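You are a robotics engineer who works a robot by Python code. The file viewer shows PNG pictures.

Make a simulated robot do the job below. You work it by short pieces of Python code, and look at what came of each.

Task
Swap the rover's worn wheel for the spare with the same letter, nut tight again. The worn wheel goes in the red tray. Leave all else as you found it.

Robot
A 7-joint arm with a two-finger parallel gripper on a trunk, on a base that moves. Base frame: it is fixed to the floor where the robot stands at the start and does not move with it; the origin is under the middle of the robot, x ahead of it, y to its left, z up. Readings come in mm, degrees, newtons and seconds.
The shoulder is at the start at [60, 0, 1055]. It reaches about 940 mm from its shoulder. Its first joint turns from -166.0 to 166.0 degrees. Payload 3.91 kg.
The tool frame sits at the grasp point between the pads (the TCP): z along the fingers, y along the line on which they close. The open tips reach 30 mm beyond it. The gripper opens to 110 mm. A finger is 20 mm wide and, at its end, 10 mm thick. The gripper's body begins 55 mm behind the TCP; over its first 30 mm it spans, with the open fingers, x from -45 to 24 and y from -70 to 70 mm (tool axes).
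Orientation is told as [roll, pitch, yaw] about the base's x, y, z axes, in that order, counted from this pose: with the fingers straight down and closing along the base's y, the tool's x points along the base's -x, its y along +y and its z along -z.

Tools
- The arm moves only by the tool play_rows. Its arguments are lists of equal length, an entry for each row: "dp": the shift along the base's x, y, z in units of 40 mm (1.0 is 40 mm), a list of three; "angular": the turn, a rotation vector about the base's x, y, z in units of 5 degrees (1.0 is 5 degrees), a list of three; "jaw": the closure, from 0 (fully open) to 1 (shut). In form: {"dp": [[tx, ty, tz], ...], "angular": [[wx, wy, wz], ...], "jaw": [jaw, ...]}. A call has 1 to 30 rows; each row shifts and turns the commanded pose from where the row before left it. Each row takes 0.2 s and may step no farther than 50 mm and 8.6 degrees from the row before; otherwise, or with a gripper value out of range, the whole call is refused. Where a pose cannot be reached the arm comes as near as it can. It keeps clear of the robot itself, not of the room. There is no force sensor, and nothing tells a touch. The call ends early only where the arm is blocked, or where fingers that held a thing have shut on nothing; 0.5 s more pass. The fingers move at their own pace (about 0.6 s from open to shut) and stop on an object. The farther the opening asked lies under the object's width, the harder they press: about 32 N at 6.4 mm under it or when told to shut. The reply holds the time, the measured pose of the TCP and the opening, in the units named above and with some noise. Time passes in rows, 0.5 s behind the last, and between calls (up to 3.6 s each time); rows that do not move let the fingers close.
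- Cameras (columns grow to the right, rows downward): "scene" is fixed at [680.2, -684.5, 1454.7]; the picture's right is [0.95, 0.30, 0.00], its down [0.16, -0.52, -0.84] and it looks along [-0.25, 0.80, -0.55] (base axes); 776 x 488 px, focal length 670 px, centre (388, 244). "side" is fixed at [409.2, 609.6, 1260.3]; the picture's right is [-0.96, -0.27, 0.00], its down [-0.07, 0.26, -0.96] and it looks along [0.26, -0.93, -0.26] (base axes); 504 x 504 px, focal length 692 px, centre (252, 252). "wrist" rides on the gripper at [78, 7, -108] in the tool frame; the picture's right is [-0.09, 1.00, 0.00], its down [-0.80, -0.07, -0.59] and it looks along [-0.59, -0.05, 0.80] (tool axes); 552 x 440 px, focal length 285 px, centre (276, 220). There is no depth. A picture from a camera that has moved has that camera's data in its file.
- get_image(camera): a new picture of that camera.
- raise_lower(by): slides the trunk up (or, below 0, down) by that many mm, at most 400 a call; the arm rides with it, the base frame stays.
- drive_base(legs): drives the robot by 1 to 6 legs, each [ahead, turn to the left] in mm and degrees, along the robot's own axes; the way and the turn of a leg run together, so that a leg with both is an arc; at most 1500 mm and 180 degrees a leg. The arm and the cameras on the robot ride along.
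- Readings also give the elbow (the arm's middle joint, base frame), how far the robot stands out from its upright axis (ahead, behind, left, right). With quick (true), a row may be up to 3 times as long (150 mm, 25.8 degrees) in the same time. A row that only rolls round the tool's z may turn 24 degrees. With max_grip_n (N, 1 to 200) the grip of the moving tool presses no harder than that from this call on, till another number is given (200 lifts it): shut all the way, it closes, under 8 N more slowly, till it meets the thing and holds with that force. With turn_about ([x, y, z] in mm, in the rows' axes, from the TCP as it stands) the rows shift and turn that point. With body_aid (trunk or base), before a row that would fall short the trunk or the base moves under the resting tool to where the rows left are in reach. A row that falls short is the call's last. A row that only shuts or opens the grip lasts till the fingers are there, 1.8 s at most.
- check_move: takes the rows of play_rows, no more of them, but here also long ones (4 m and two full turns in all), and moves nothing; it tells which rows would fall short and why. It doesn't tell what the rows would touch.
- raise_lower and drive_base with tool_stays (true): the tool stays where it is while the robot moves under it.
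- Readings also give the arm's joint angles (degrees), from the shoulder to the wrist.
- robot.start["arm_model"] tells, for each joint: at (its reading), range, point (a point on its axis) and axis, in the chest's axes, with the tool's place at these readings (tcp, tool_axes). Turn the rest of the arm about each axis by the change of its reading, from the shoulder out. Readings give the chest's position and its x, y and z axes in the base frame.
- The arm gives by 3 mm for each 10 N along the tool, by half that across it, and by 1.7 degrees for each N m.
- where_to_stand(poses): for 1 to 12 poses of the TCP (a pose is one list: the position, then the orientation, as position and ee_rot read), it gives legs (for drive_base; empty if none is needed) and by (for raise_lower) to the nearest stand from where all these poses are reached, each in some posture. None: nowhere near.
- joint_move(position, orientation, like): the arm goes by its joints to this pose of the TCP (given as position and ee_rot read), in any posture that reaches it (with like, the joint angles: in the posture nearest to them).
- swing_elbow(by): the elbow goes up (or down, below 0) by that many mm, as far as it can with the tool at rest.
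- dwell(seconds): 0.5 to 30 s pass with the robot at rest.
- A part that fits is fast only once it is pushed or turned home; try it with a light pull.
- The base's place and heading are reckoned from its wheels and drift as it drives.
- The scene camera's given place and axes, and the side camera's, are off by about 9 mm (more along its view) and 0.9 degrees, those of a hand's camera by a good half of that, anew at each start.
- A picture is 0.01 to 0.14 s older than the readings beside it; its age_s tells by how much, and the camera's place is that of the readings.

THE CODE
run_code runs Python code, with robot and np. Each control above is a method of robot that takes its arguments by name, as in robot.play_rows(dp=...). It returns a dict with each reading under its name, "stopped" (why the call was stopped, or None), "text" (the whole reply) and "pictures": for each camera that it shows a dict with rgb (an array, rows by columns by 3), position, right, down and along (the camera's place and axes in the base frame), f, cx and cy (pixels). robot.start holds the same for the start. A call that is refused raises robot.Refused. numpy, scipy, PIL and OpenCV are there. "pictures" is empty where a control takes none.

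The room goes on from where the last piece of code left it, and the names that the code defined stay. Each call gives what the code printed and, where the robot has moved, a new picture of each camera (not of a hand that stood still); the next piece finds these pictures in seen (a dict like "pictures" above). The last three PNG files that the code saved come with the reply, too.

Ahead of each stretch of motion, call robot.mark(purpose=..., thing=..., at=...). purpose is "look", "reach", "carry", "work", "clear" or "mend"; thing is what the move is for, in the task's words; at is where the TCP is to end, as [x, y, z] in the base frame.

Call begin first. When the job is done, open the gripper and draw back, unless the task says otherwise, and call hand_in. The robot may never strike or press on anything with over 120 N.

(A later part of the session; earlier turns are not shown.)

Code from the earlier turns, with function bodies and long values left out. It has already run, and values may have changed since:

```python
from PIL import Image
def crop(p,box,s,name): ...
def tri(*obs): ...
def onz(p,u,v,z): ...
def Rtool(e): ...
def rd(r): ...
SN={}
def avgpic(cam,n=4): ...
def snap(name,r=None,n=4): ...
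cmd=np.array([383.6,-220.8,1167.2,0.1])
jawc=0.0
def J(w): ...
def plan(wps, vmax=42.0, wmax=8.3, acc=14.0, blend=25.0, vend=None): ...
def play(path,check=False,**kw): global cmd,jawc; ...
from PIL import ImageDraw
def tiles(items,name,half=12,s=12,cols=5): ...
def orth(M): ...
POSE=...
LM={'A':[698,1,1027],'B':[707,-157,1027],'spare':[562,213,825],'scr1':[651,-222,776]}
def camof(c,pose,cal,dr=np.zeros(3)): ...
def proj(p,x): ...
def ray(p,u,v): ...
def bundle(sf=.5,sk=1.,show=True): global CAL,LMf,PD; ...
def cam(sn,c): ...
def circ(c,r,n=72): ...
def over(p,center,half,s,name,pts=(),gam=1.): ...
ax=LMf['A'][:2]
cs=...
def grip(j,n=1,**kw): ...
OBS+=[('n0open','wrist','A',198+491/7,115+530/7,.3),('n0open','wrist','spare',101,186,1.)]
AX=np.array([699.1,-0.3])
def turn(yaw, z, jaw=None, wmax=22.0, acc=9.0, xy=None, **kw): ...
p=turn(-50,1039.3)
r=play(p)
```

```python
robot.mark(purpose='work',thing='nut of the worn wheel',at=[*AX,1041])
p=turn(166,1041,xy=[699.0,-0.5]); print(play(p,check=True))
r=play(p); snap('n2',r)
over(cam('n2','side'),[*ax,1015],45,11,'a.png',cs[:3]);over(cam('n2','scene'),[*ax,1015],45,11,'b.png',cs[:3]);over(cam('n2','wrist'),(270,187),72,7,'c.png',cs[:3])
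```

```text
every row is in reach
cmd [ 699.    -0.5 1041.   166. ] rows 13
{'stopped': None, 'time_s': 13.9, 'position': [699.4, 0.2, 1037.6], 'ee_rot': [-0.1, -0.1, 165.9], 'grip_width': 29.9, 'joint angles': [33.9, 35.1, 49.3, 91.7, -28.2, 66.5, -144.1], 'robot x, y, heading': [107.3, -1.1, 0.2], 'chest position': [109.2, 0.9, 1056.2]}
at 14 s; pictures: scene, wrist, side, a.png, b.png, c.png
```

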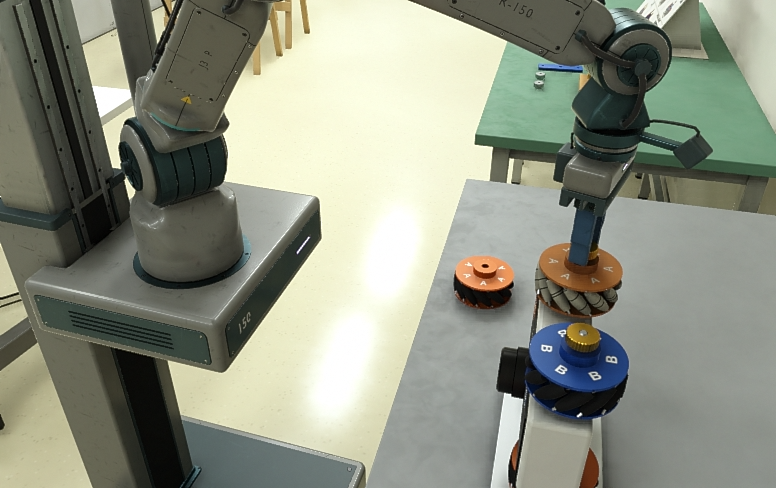

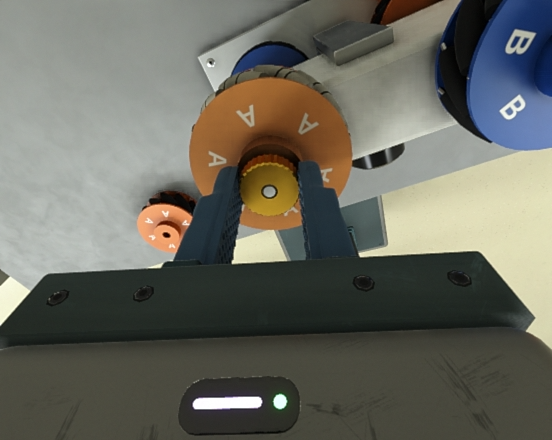

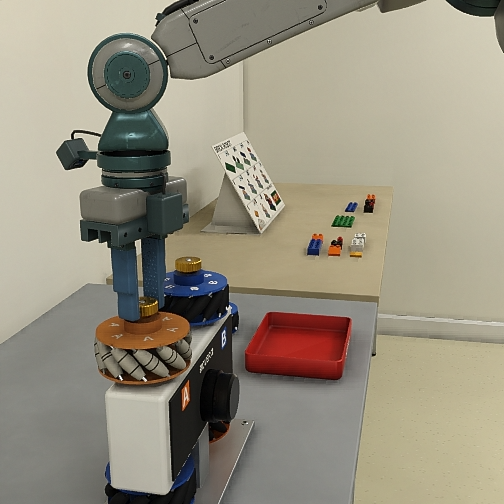

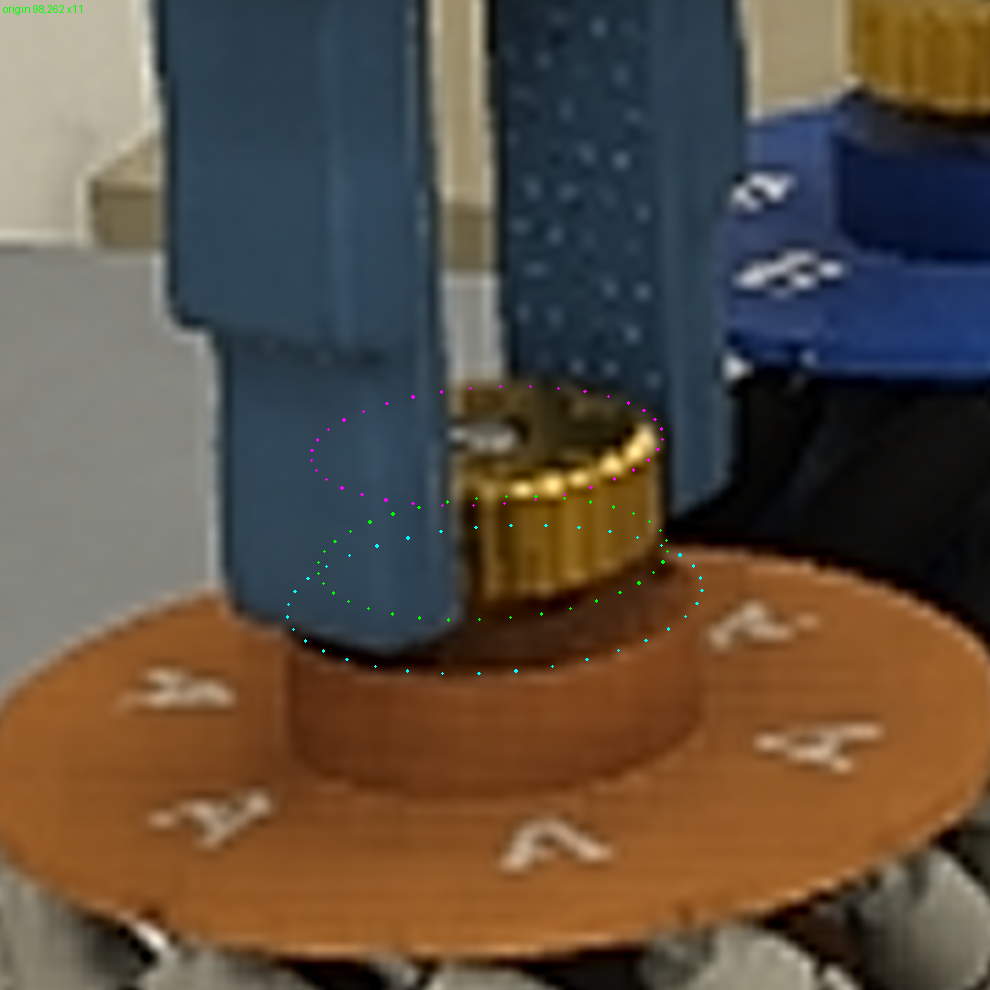

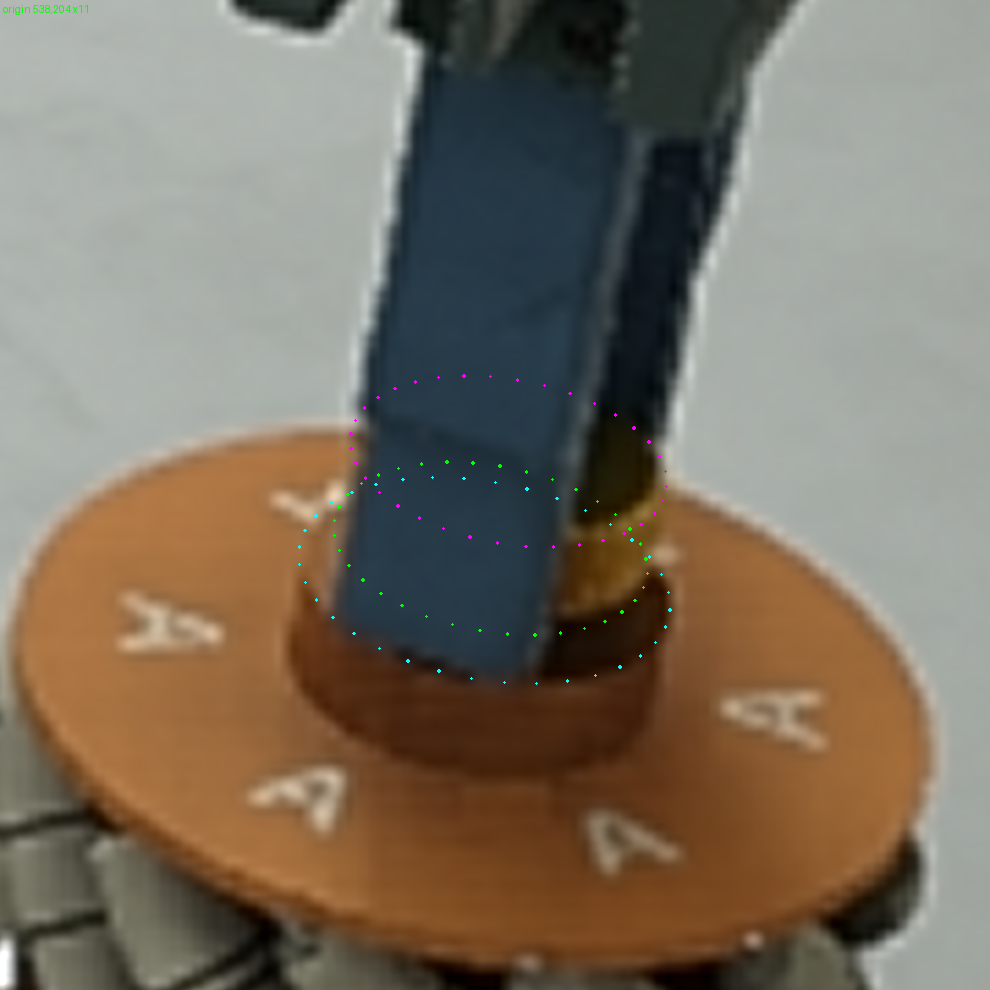

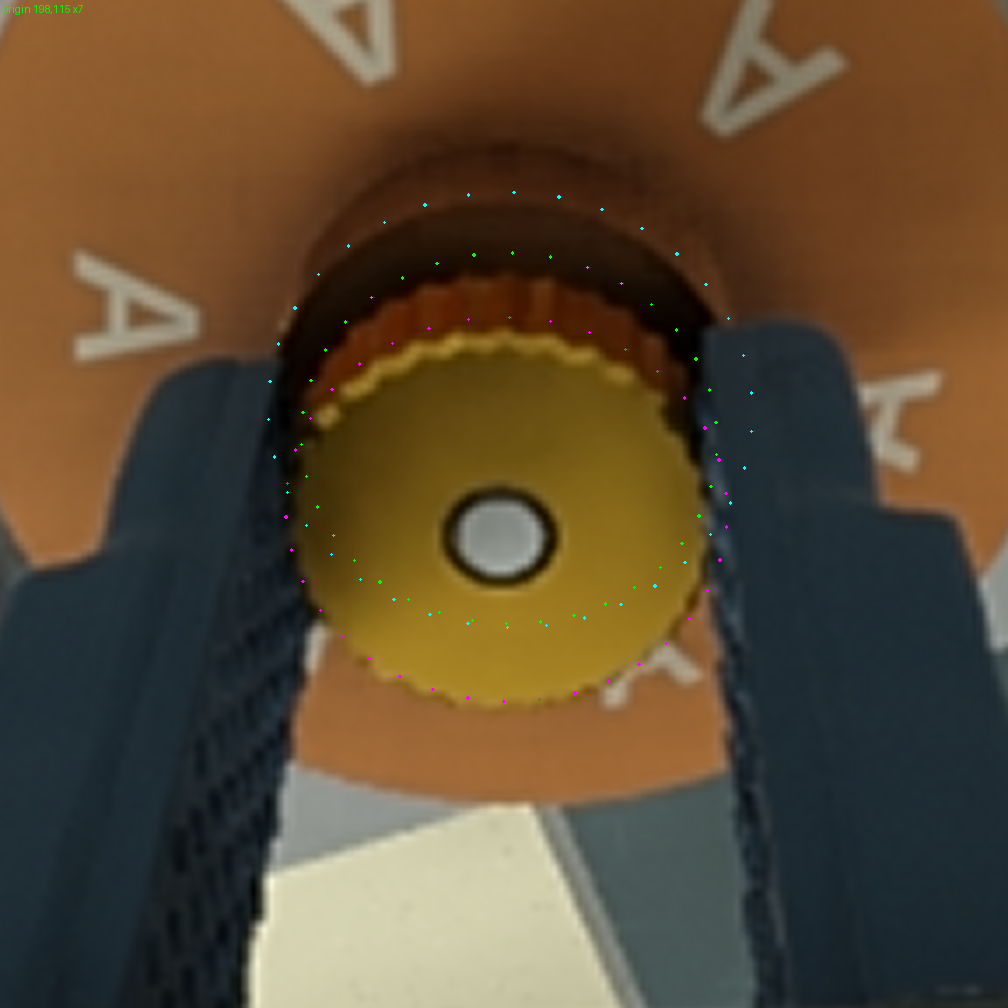

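```python
def rewind(yaw,z,w=44,xy=None):
    # open, turn back, shut: one flowing call
    global cmd,jawc
    c0,j0=cmd.copy(),jawc
    jawc=J(w); p=turn(yaw,z,wmax=23.5,acc=12,xy=xy); jawc=j0
    p[-1,4]=J(38)
    return np.vstack([np.r_[c0,j0],p,np.r_[p[-1,:4],1.]])
robot.mark(purpose='work',thing='nut of the worn wheel',at=[699,-.5,1039.7])
p=rewind(-170,1039.7); print(len(p),play(p,check=True))
r=play(p); snap('n3shut',r)
robot.mark(purpose='work',thing='nut of the worn wheel',at=[699,-.5,1043])
p=turn(178,1043); print(play(p,check=True))
r=play(p); snap('n4',r)
over(cam('n4','side'),[*ax,1015],45,11,'a.png',cs[:3]);over(cam('n3shut','wrist'),(270,187),72,7,'b.png',cs[:3]);over(cam('n4','wrist'),(270,187),72,7,'c.png',cs[:3])
```

```text
20 every row is in reach
cmd [ 699.    -0.5 1039.7 -170. ] rows 19
{'stopped': None, 'time_s': 18.6, 'position': [697.8, 0.6, 1038.8], 'ee_rot': [-0.2, 0.0, -170.3], 'grip_width': 31.0, 'joint angles': [-16.3, 28.1, -22.8, 91.9, 12.2, 62.3, 160.6], 'robot x, y, heading': [107.3, -1.1, 0.2], 'chest position': [107.8, 0.1, 1056.4]}
every row is in reach
cmd [ 699.    -0.5 1043.   178. ] rows 18
{'stopped': None, 'time_s': 22.6, 'position': [698.3, -0.4, 1040.9], 'ee_rot': [0.0, -0.1, 178.3], 'grip_width': 31.0, 'joint angles': [35.5, 35.9, 52.1, 91.6, -29.9, 67.5, -155.2], 'robot x, y, heading': [107.3, -1.1, 0.2], 'chest position': [107.9, 0.2, 1056.8]}
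at 23 s; pictures: scene, wrist, side, a.png, b.png, c.png
```

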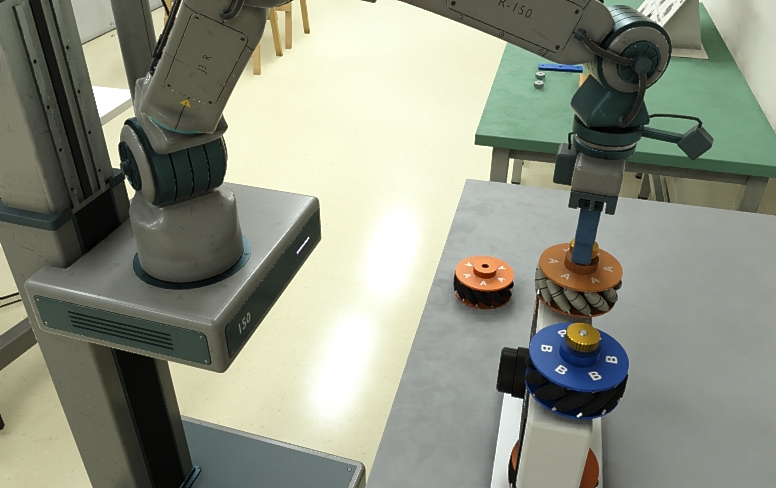

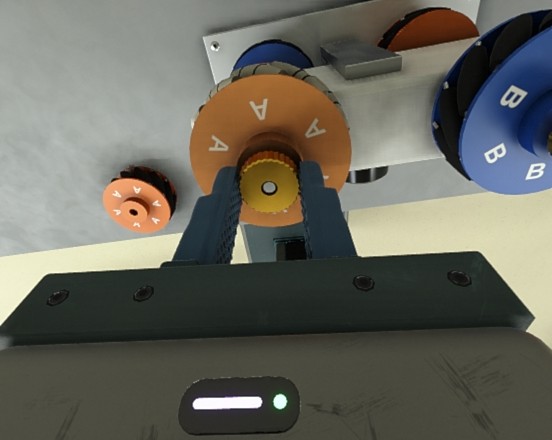

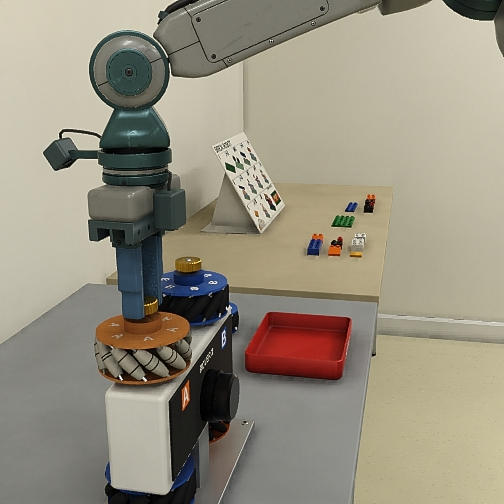

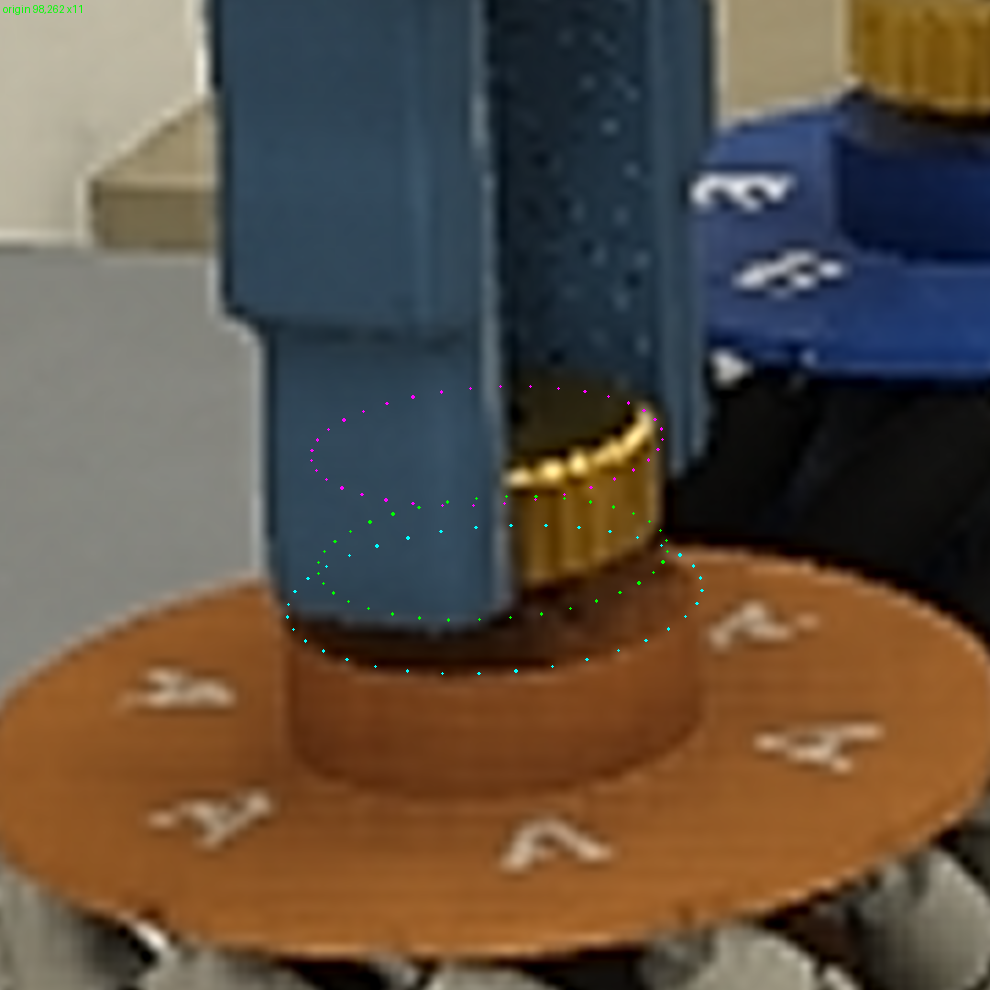

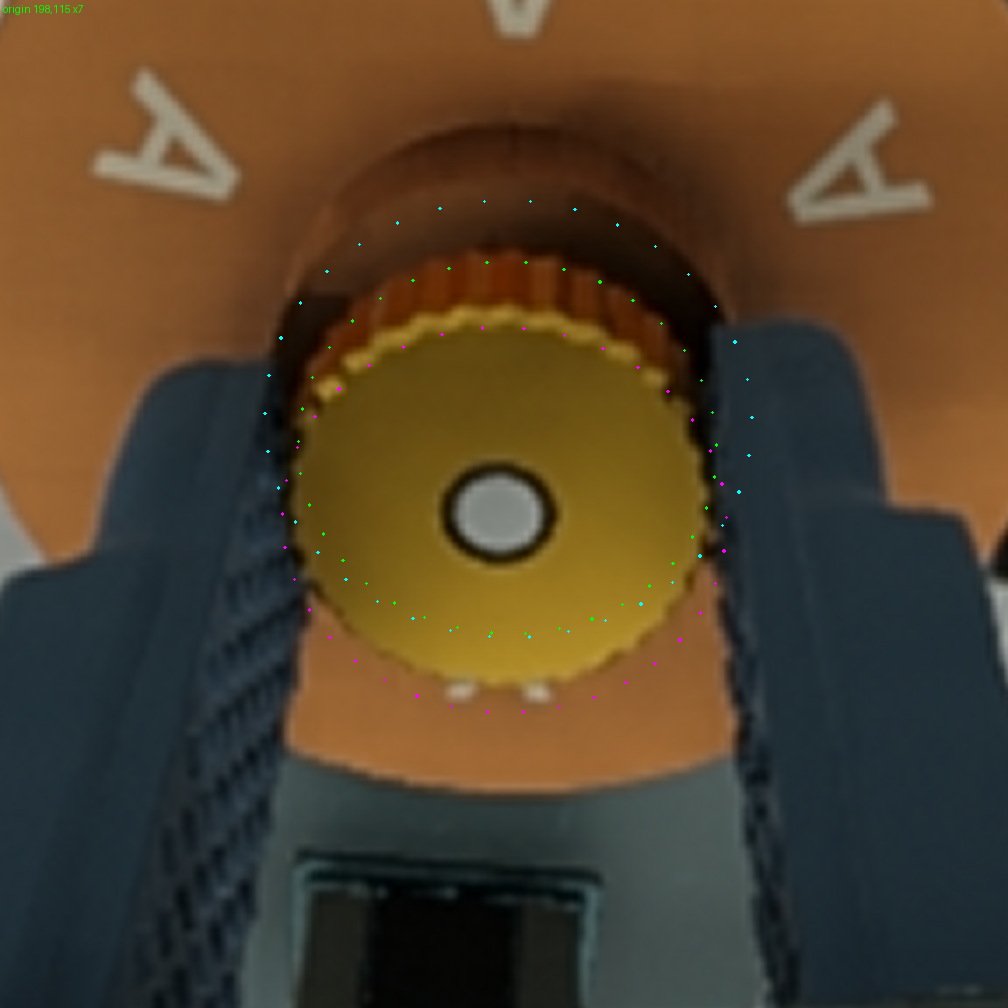

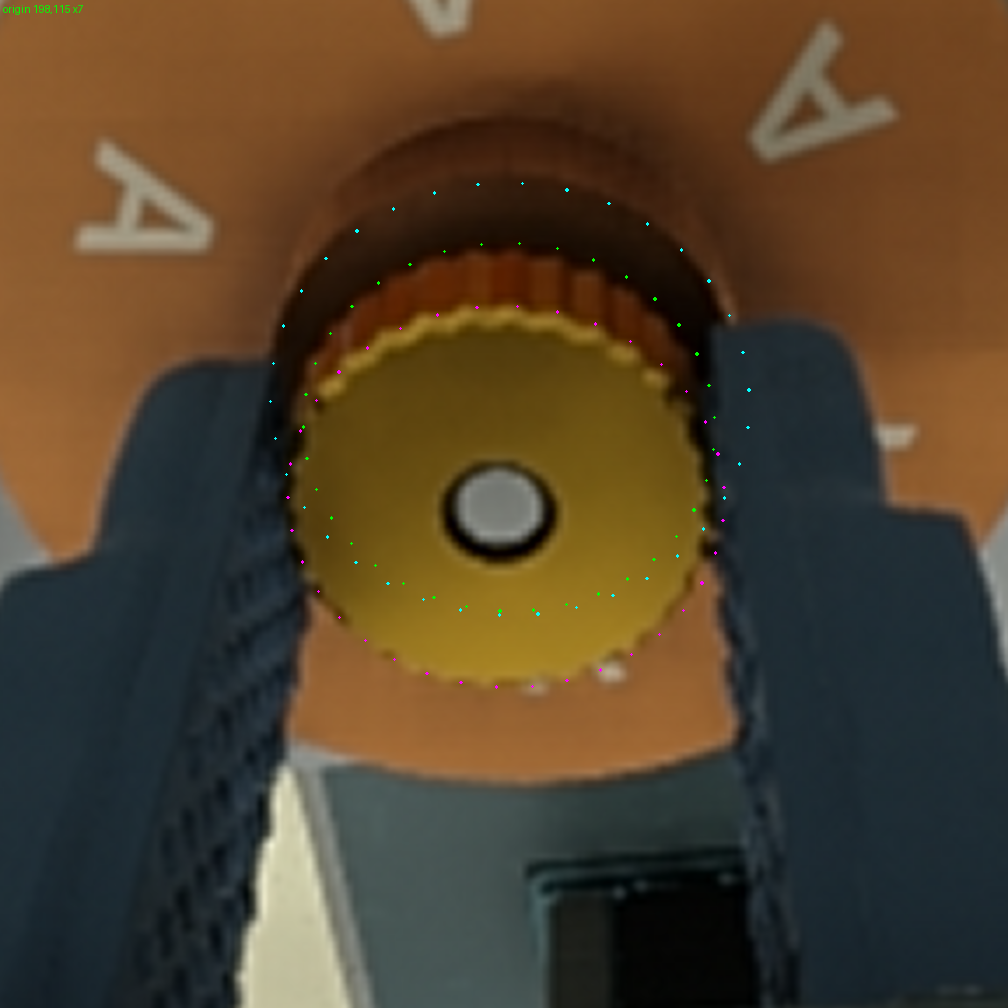

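```python
def rewind(yaw,z,w=44,xy=None):
    global cmd,jawc
    c0,j0=cmd.copy(),jawc
    jawc=J(w); p=turn(yaw,z,wmax=23.5,acc=9,xy=xy); jawc=j0
    return np.vstack([np.r_[c0,j0],p,np.r_[p[-1,:4],J(38)],np.r_[p[-1,:4],1.]])
robot.mark(purpose='work',thing='nut of the worn wheel',at=[699,-.5,1040.8])
p=rewind(-170,1040.8,xy=[699.2,-0.5])
r=play(p); snap('n5shut',r)
robot.mark(purpose='work',thing='nut of the worn wheel',at=[699,-.5,1044.3])
p=turn(178,1044.3,xy=[699,-.5])
r=play(p); snap('n6',r)
over(cam('n6','side'),[*ax,1015],45,11,'a.png',cs[:3]);over(cam('n5shut','wrist'),(270,187),72,7,'b.png',cs[:3]);over(cam('n6','wrist'),(270,187),72,7,'c.png',cs[:3])
```

```text
cmd [ 699.2   -0.5 1040.8 -170. ] rows 21
{'stopped': None, 'time_s': 27.9, 'position': [700.0, 0.6, 1042.3], 'ee_rot': [-0.3, 0.2, -170.0], 'grip_width': 29.6, 'joint angles': [-16.1, 28.2, -22.6, 91.5, 12.2, 62.5, 160.4], 'robot x, y, heading': [107.3, -1.1, 0.2], 'chest position': [108.8, 0.7, 1055.7]}
cmd [ 699.    -0.5 1044.3  178. ] rows 18
{'stopped': None, 'time_s': 31.9, 'position': [699.3, 1.1, 1042.7], 'ee_rot': [-0.1, 0.0, 178.3], 'grip_width': 29.6, 'joint angles': [35.5, 35.7, 52.0, 91.5, -29.8, 67.5, -155.2], 'robot x, y, heading': [107.3, -1.1, 0.2], 'chest position': [109.3, 0.7, 1055.3]}
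at 32 s; pictures: scene, wrist, side, a.png, b.png, c.png
```

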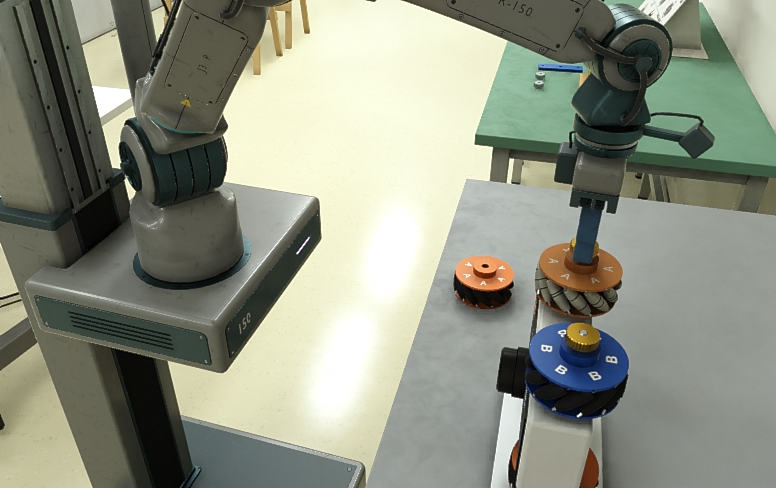

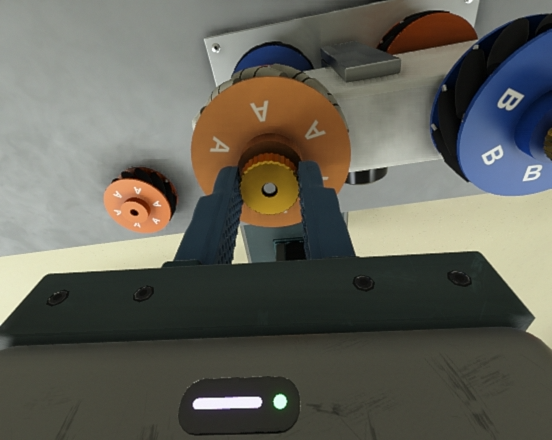

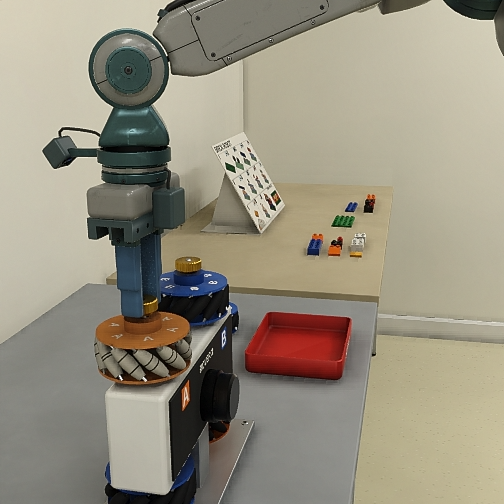

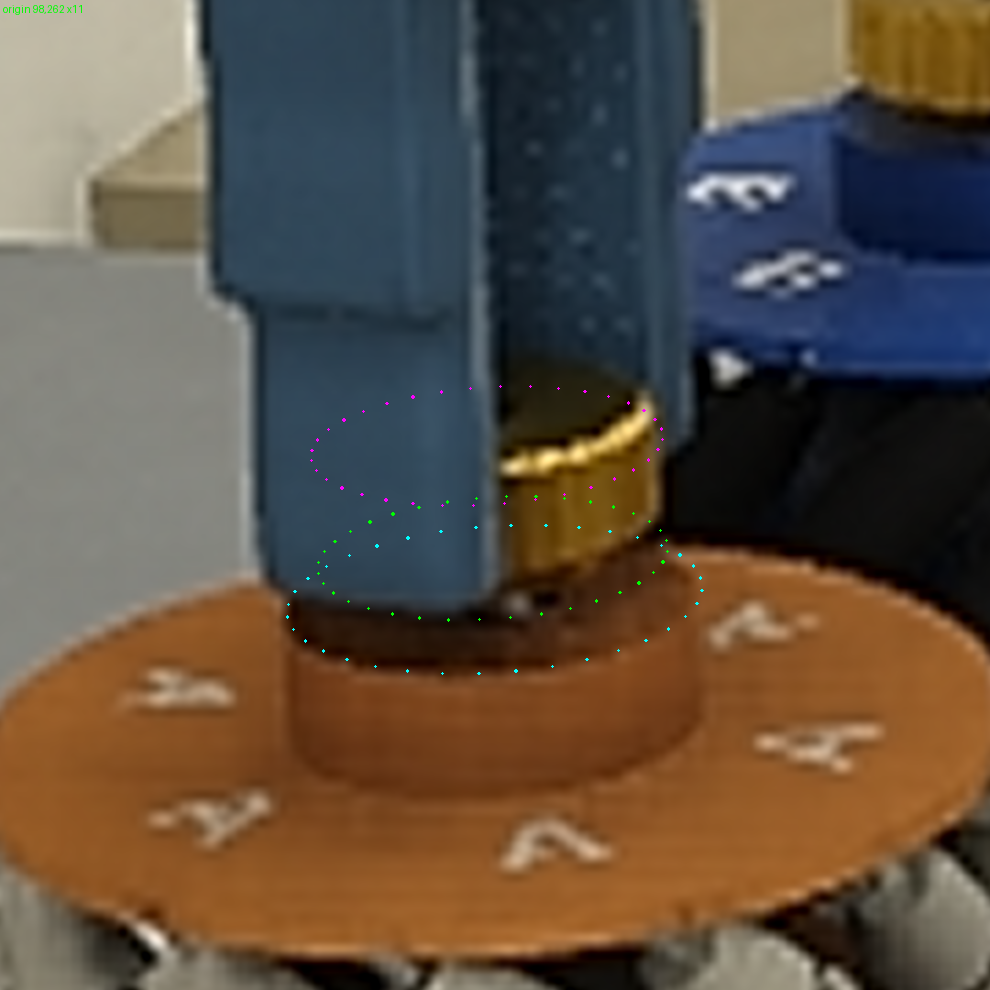

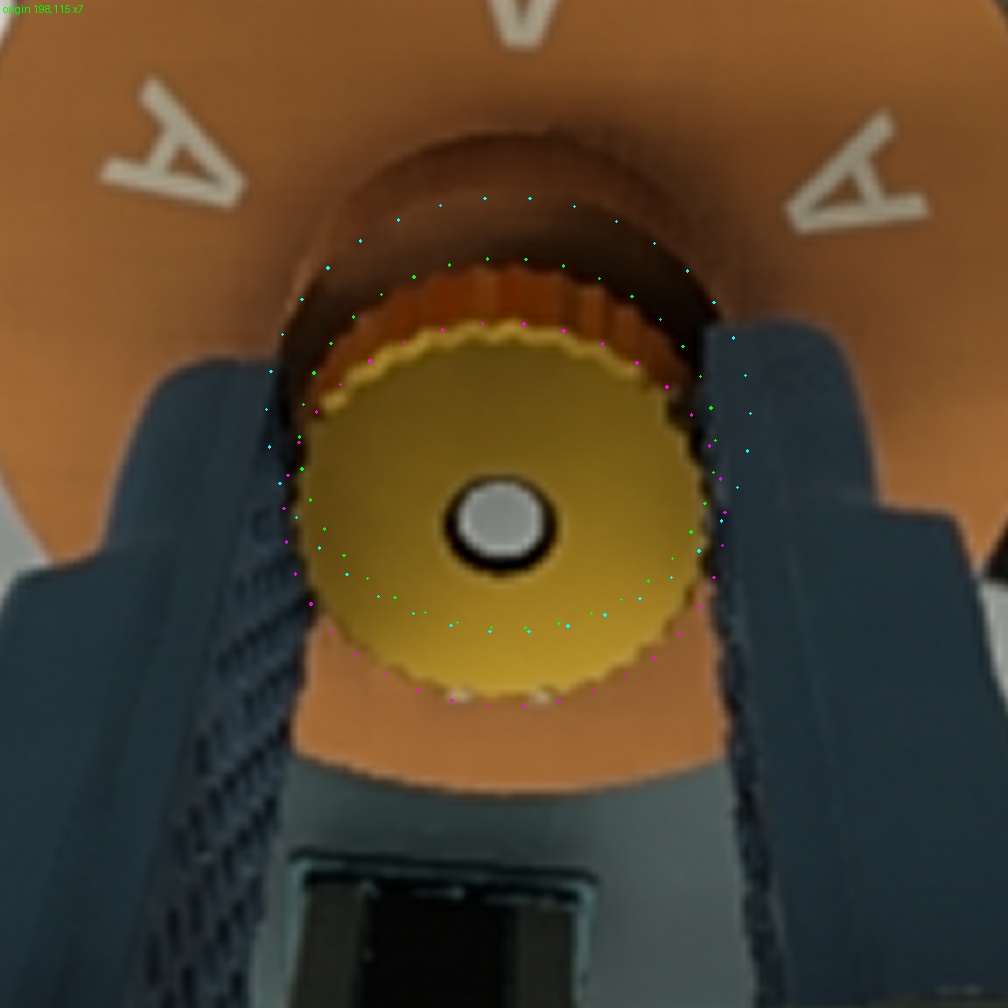

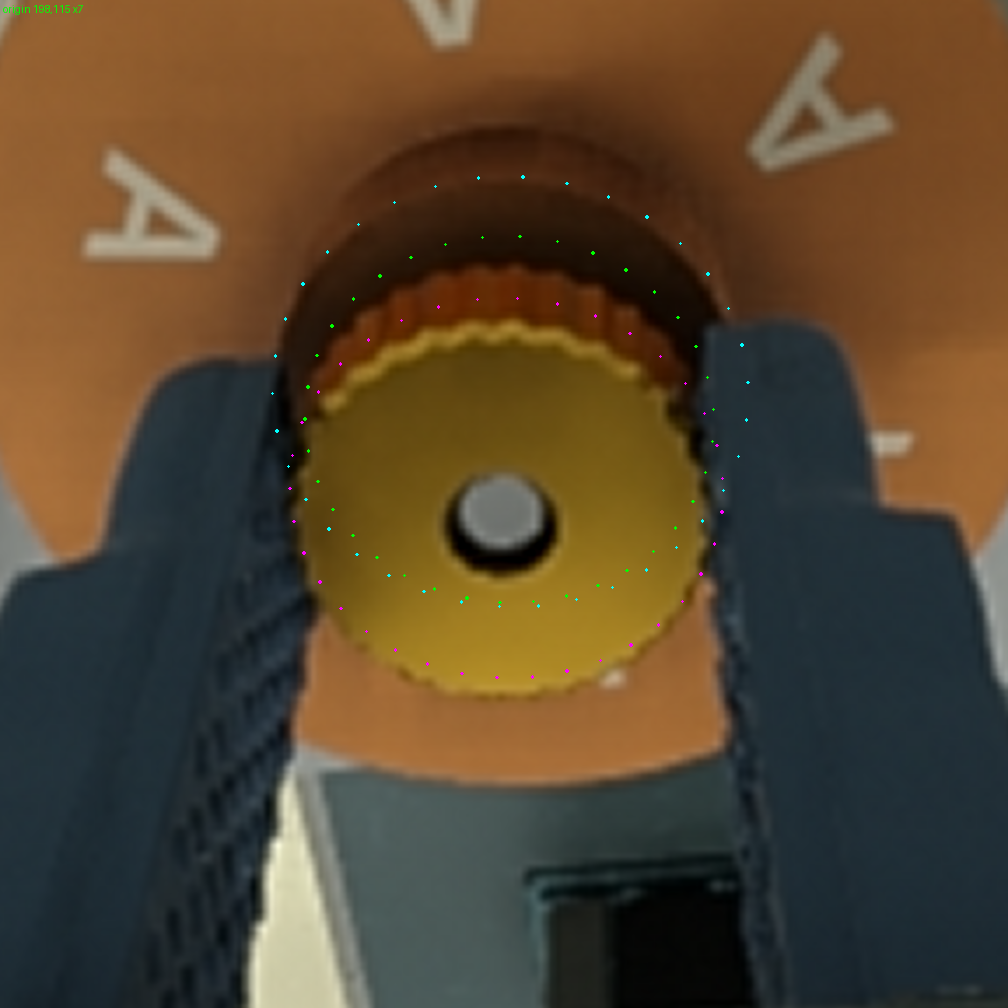

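```python
from scipy.ndimage import map_coordinates
def samp(p,uv):
    a=np.asarray(p['rgb'],float); uv=np.asarray(uv)
    return np.stack([map_coordinates(a[...,k],[uv[...,1]-.5,uv[...,0]-.5],order=3,mode='nearest') for k in range(3)],-1)
def nutz(sn,rr=15.2):
    # height of the nut's bright top rim on its robot-facing side, from the side camera
    p=cam(sn,'side'); zs=np.arange(1014,1045,.05); a=np.radians(np.arange(135,175,2.))
    X=np.stack(np.broadcast_arrays(699+rr*np.cos(a)[None],-.4+rr*np.sin(a)[None],zs[:,None]),-1)
    c=samp(p,proj(p,X)); b=(c[...,0]+c[...,1]-c[...,2]).mean(1); return round(zs[b.argmax()],2)
print([(k,nutz(k)) for k in SN])
def stroke(i,z):
    robot.mark(purpose='work',thing='nut of the worn wheel',at=[699,-.5,z])
    r=play(rewind(-170,z,xy=[699.4,-0.5])); snap(f'n{i}shut',r)
    robot.mark(purpose='work',thing='nut of the worn wheel',at=[699,-.5,z+3.5])
    r=play(turn(178,z+3.5,xy=[699,-.5])); snap(f'n{i+1}',r)
    print('nut',nutz(f'n{i}shut'),nutz(f'n{i+1}'))
    over(cam(f'n{i+1}','side'),[*ax,1015],40,9,'a.png',cs[:3]);over(cam(f'n{i+1}','wrist'),(270,187),60,6,'c.png')
stroke(7,1042.0)
```

```text
[('drive', np.float64(1019.8)), ('hover', np.float64(1019.75)), ('n0open', np.float64(1019.65)), ('n0shut', np.float64(1019.7)), ('n1', np.float64(1020.2)), ('n2', np.float64(1020.75)), ('n3shut', np.float64(1020.8)), ('n4', np.float64(1022.0)), ('n5shut', np.float64(1022.05)), ('n6', np.float64(1023.2))]
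cmd [ 699.4   -0.5 1042.  -170. ] rows 21
{'stopped': None, 'time_s': 37.3, 'position': [698.8, 1.1, 1042.4], 'ee_rot': [0.1, 0.0, -169.8], 'grip_width': 31.0, 'joint angles': [-15.6, 28.0, -21.7, 91.4, 11.3, 62.7, 160.9], 'robot x, y, heading': [107.3, -1.1, 0.2], 'chest position': [108.6, 0.9, 1055.7]}
cmd [ 699.    -0.5 1045.5  178. ] rows 18
{'stopped': None, 'time_s': 41.3, 'position': [699.4, -0.2, 1042.9], 'ee_rot': [0.0, -0.1, 178.5], 'grip_width': 31.0, 'joint angles': [35.5, 35.9, 52.2, 91.3, -30.0, 67.9, -155.3], 'robot x, y, heading': [107.3, -1.1, 0.2], 'chest position': [108.9, 1.0, 1055.9]}
nut 1023.25 1024.5
at 41 s; pictures: scene, wrist, side, a.png, c.png
```

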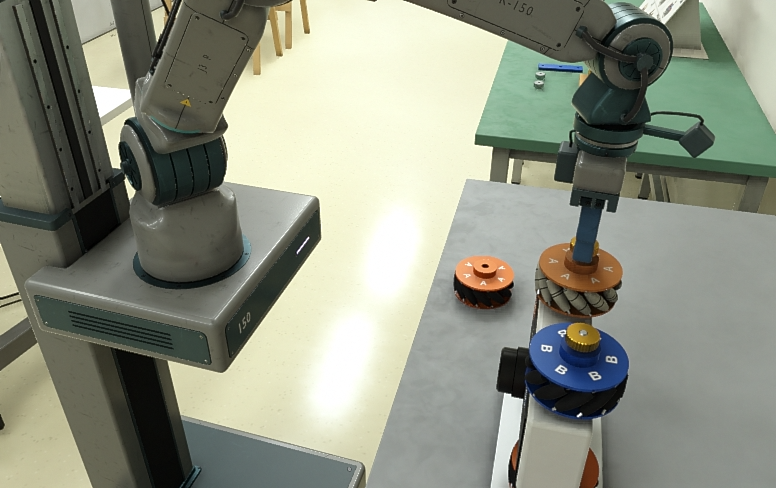

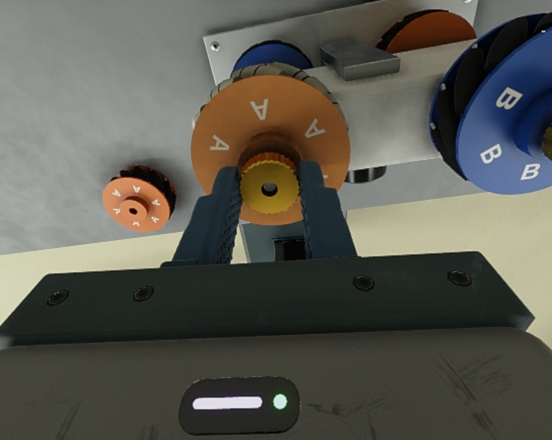

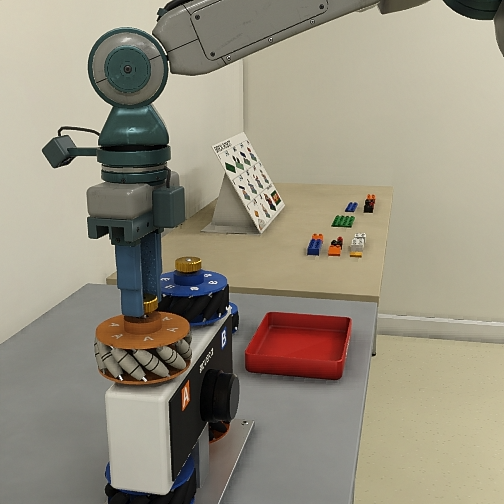

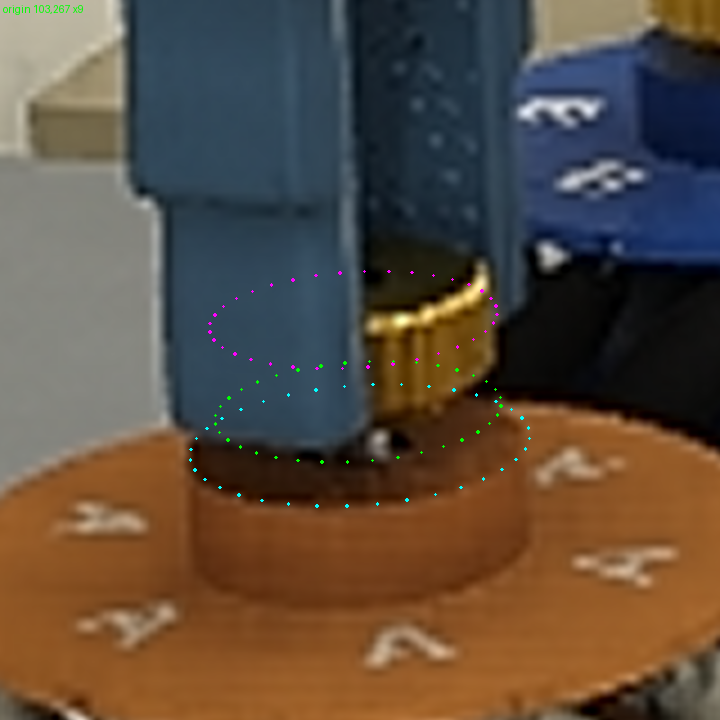

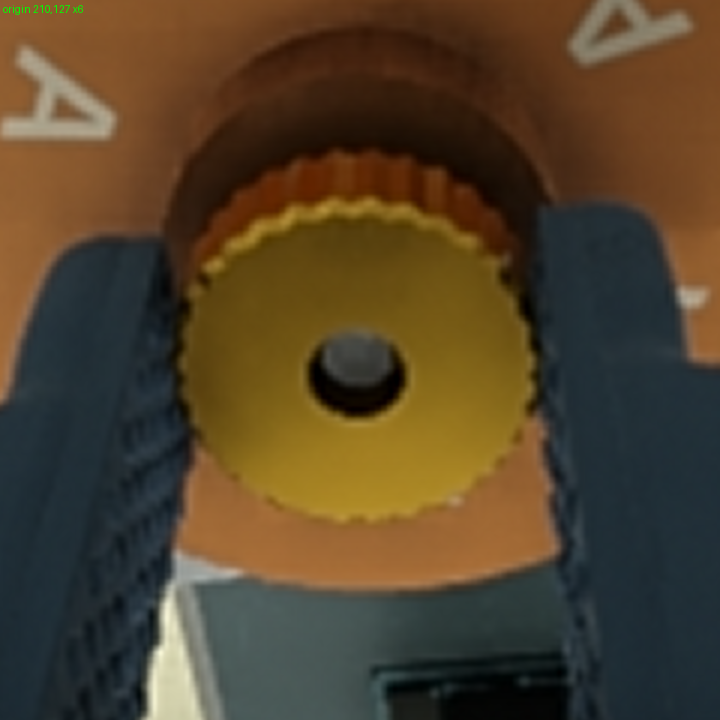

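```python
i=9
for k in range(2):
    z=round(1038.5+nutz(f'n{i-1}')-1019.7,1)
    stroke(i,z); d=nutz(f'n{i+1}')-nutz(f'n{i}shut'); i+=2
    if not 0.9<d<1.6: print('changed',d); break
```

```text
cmd [ 699.4   -0.5 1043.3 -170. ] rows 21
{'stopped': None, 'time_s': 46.6, 'position': [699.7, -0.3, 1043.1], 'ee_rot': [0.0, -0.1, -169.9], 'grip_width': 31.0, 'joint angles': [-15.4, 28.0, -21.6, 91.1, 11.3, 63.1, 160.9], 'robot x, y, heading': [107.3, -1.1, 0.2], 'chest position': [108.6, 0.9, 1055.5]}
cmd [ 699.    -0.5 1046.8  178. ] rows 18
{'stopped': None, 'time_s': 50.6, 'position': [699.3, 0.1, 1046.7], 'ee_rot': [0.0, 0.0, 178.7], 'grip_width': 31.0, 'joint angles': [35.5, 35.6, 52.2, 91.0, -29.7, 68.2, -155.8], 'robot x, y, heading': [107.3, -1.1, 0.2], 'chest position': [108.9, 0.6, 1055.4]}
nut 1024.5 1027.4
changed 2.900000000000091
at 51 s; pictures: scene, wrist, side, a.png, c.png
```

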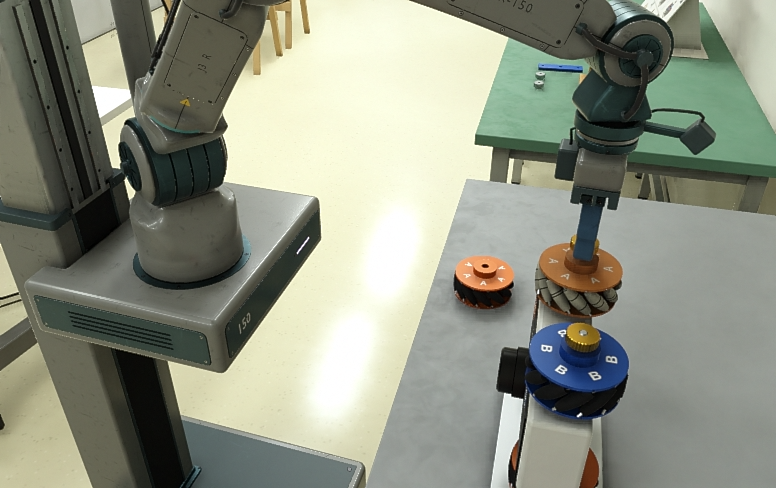

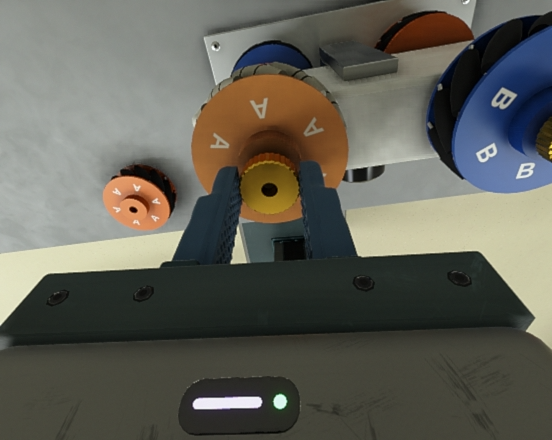

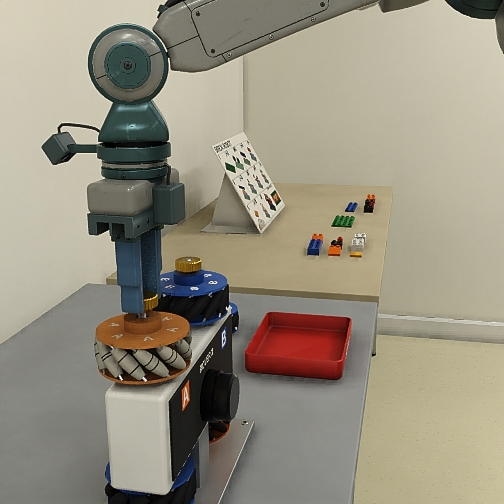

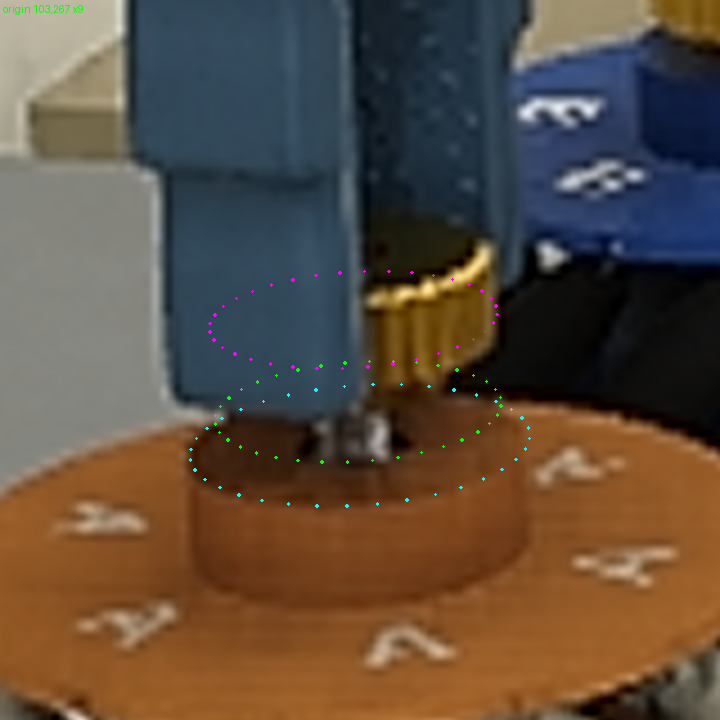

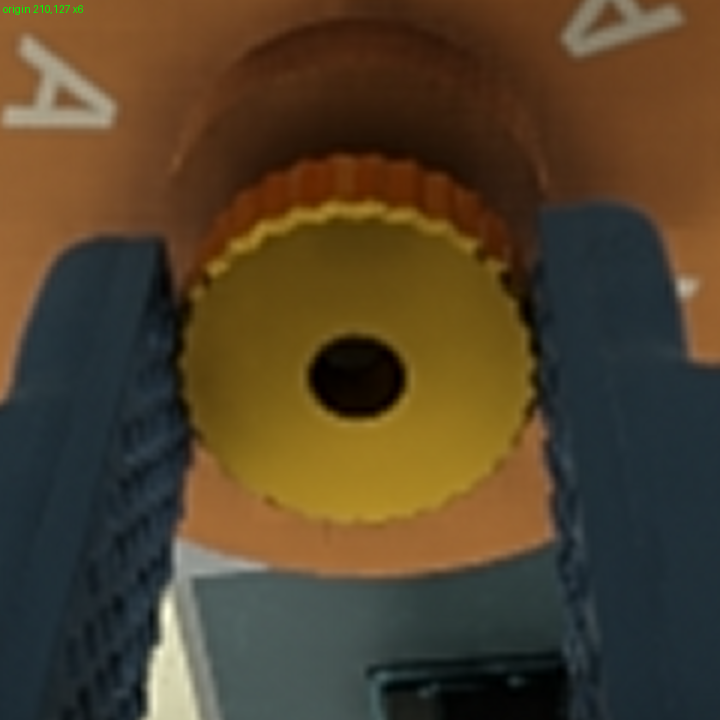

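```python
def darkc(p,u,v,h=6,ch=0):
    a=np.asarray(p['rgb'],float)[...,ch]
    for _ in range(3):
        u0,v0=int(round(u)),int(round(v)); w=a[v0-h:v0+h,u0-h:u0+h]
        lo=w.min(); hi=np.percentile(w,75); m=np.clip((lo+(hi-lo)*.75-w)/((hi-lo)*.5),0,1)
        yy,xx=np.mgrid[v0-h:v0+h,u0-h:u0+h]+.5; u,v=(m*xx).sum()/m.sum(),(m*yy).sum()/m.sum()
    return float(u),float(v)
OBS=[o for o in OBS if not(o[0]=='n0open' and o[2]=='spare')]
LM['scr2']=onz(cam('hover','wrist'),247.2,14.8,770);LM['scr3']=onz(cam('hover','wrist'),427.2,103,770)
OBS+=[('hover','wrist','scr2',247.2,14.9,.4),('hover','wrist','scr3',427.2,103,.4)]
it=[]
for sn in ('n0open','n1','n2','n10'):
    if sn not in POSE: POSE[sn]=(SN[sn]['cmd'],.5 if sn=='n10' else 1.,.4)
    p=cam(sn,'wrist')
    for l in ('spare','scr1','scr2','scr3'):
        u,v=proj(p,LMf.get(l,LM[l]))
        if not(8<u<544 and 4<v<250): continue
        if l=='scr1' and sn!='n1': continue
        u,v=darkc(p,u,v,7 if l=='spare' else 3)
        if l!='spare': u,v=darkc(p,u,v,2)
        it.append((p,u,v,sn+l,sn,l))
tiles([x[:4] for x in it],'a.png',half=10,s=12)
```

```text
at 51 s; pictures: a.png
```

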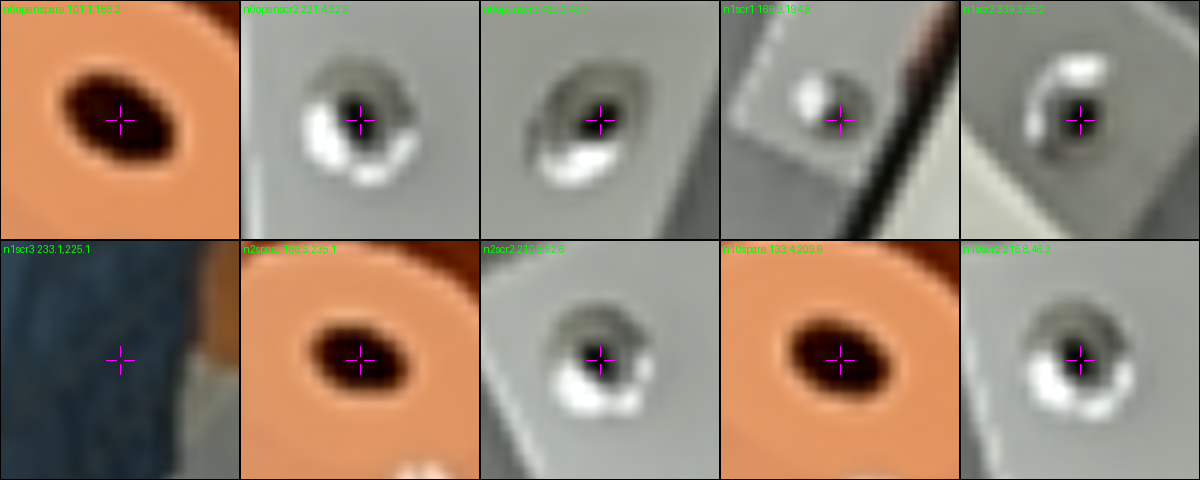

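```python
for p,u,v,lab,sn,l in it:
    if lab!='n1scr3': OBS.append((sn,'wrist',l,u-(.4 if lab=='n1scr1' else 0),v-(.6 if lab=='n1scr1' else 0),.35 if lab!='n1scr1' else .6))
OBS+=[('n1','wrist','A',197+508/7,114+543/7,.4),('n2','wrist','A',198+500/7,115+533/7,.4)]
bundle(.01,.01,True)
sp=LMf['spare']
def wheel(c): c=np.array(c); return [circ(c,19,36),circ(c-[0,0,12],19,36),circ(c-[0,0,12],47),circ(c-[0,0,52],47),circ(c,5.5,16)]
over(cam('hover','scene'),sp-[0,0,25],40,12,'a.png',wheel(sp));over(cam('hover','wrist'),sp-[0,0,25],55,9,'b.png',wheel(sp));over(cam('hover','side'),[*ax,980],55,9,'c.png',wheel(LMf['A']-[0,0,15.2]))
```

```text
cost 27.0
scene [-9.15  7.63 -8.57 -0.58  0.34 -0.24 -0.    0.  ]
side [ 0.99 -5.44 -0.62 -0.48 -0.42  0.29  0.   -0.  ]
wrist [-5.86  2.61  3.41  0.22  0.02 -0.61 -0.   -0.  ]
A [ 698.9    -0.32 1020.21] [0.35 0.34 0.49]
B [ 707.53 -154.95 1020.05] [0.51 0.55 0.56]
spare [562.4  217.69 813.05] [0.97 1.16 1.69]
scr1 [ 656.97 -218.02  770.4 ] [1.07 1.05 1.64]
scr2 [746.34  61.27 773.42] [0.61 0.82 3.87]
scr3 [ 761.78 -218.1   761.67] [ 1.23 23.74 41.71]
start [ 0.32  1.16  0.09  0.    0.02 -0.02]
drive [ 0.13  0.05  0.02  0.02 -0.02 -0.03]
hover [ 0.05  0.32  0.06 -0.02 -0.04  0.03]
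n0open [-0.27 -0.21  0.21  0.02  0.02 -0.03]
n1 [-0.22 -0.08 -0.52 -0.02  0.03  0.13]
n2 [ 0.42 -0.04 -0.71  0.04 -0.01 -0.03]
n10 [ 0.04 -0.15  0.02 -0.02 -0.01  0.68]
('drive', 'wrist', (10, -55, 30), 163.6, 171.9, 0.5) [-0.1 -1. ]
('drive', 'wrist', (-10, -55, 30), 174.3, 201.7, 0.5) [0.3 1.3]
('drive', 'wrist', (-10, 55, 30), 372.6, 188.6, 0.5) [-0.3  1.4]
('hover', 'scene', (10, -29.5, 30), 586.6, 193.7, 0.5) [ 0.8 -0.2]
('drive', 'scene', (10, 55, 30), 250.8, 178.7, 0.5) [-0.9 -0.3]
at 51 s; pictures: a.png, b.png, c.png
```

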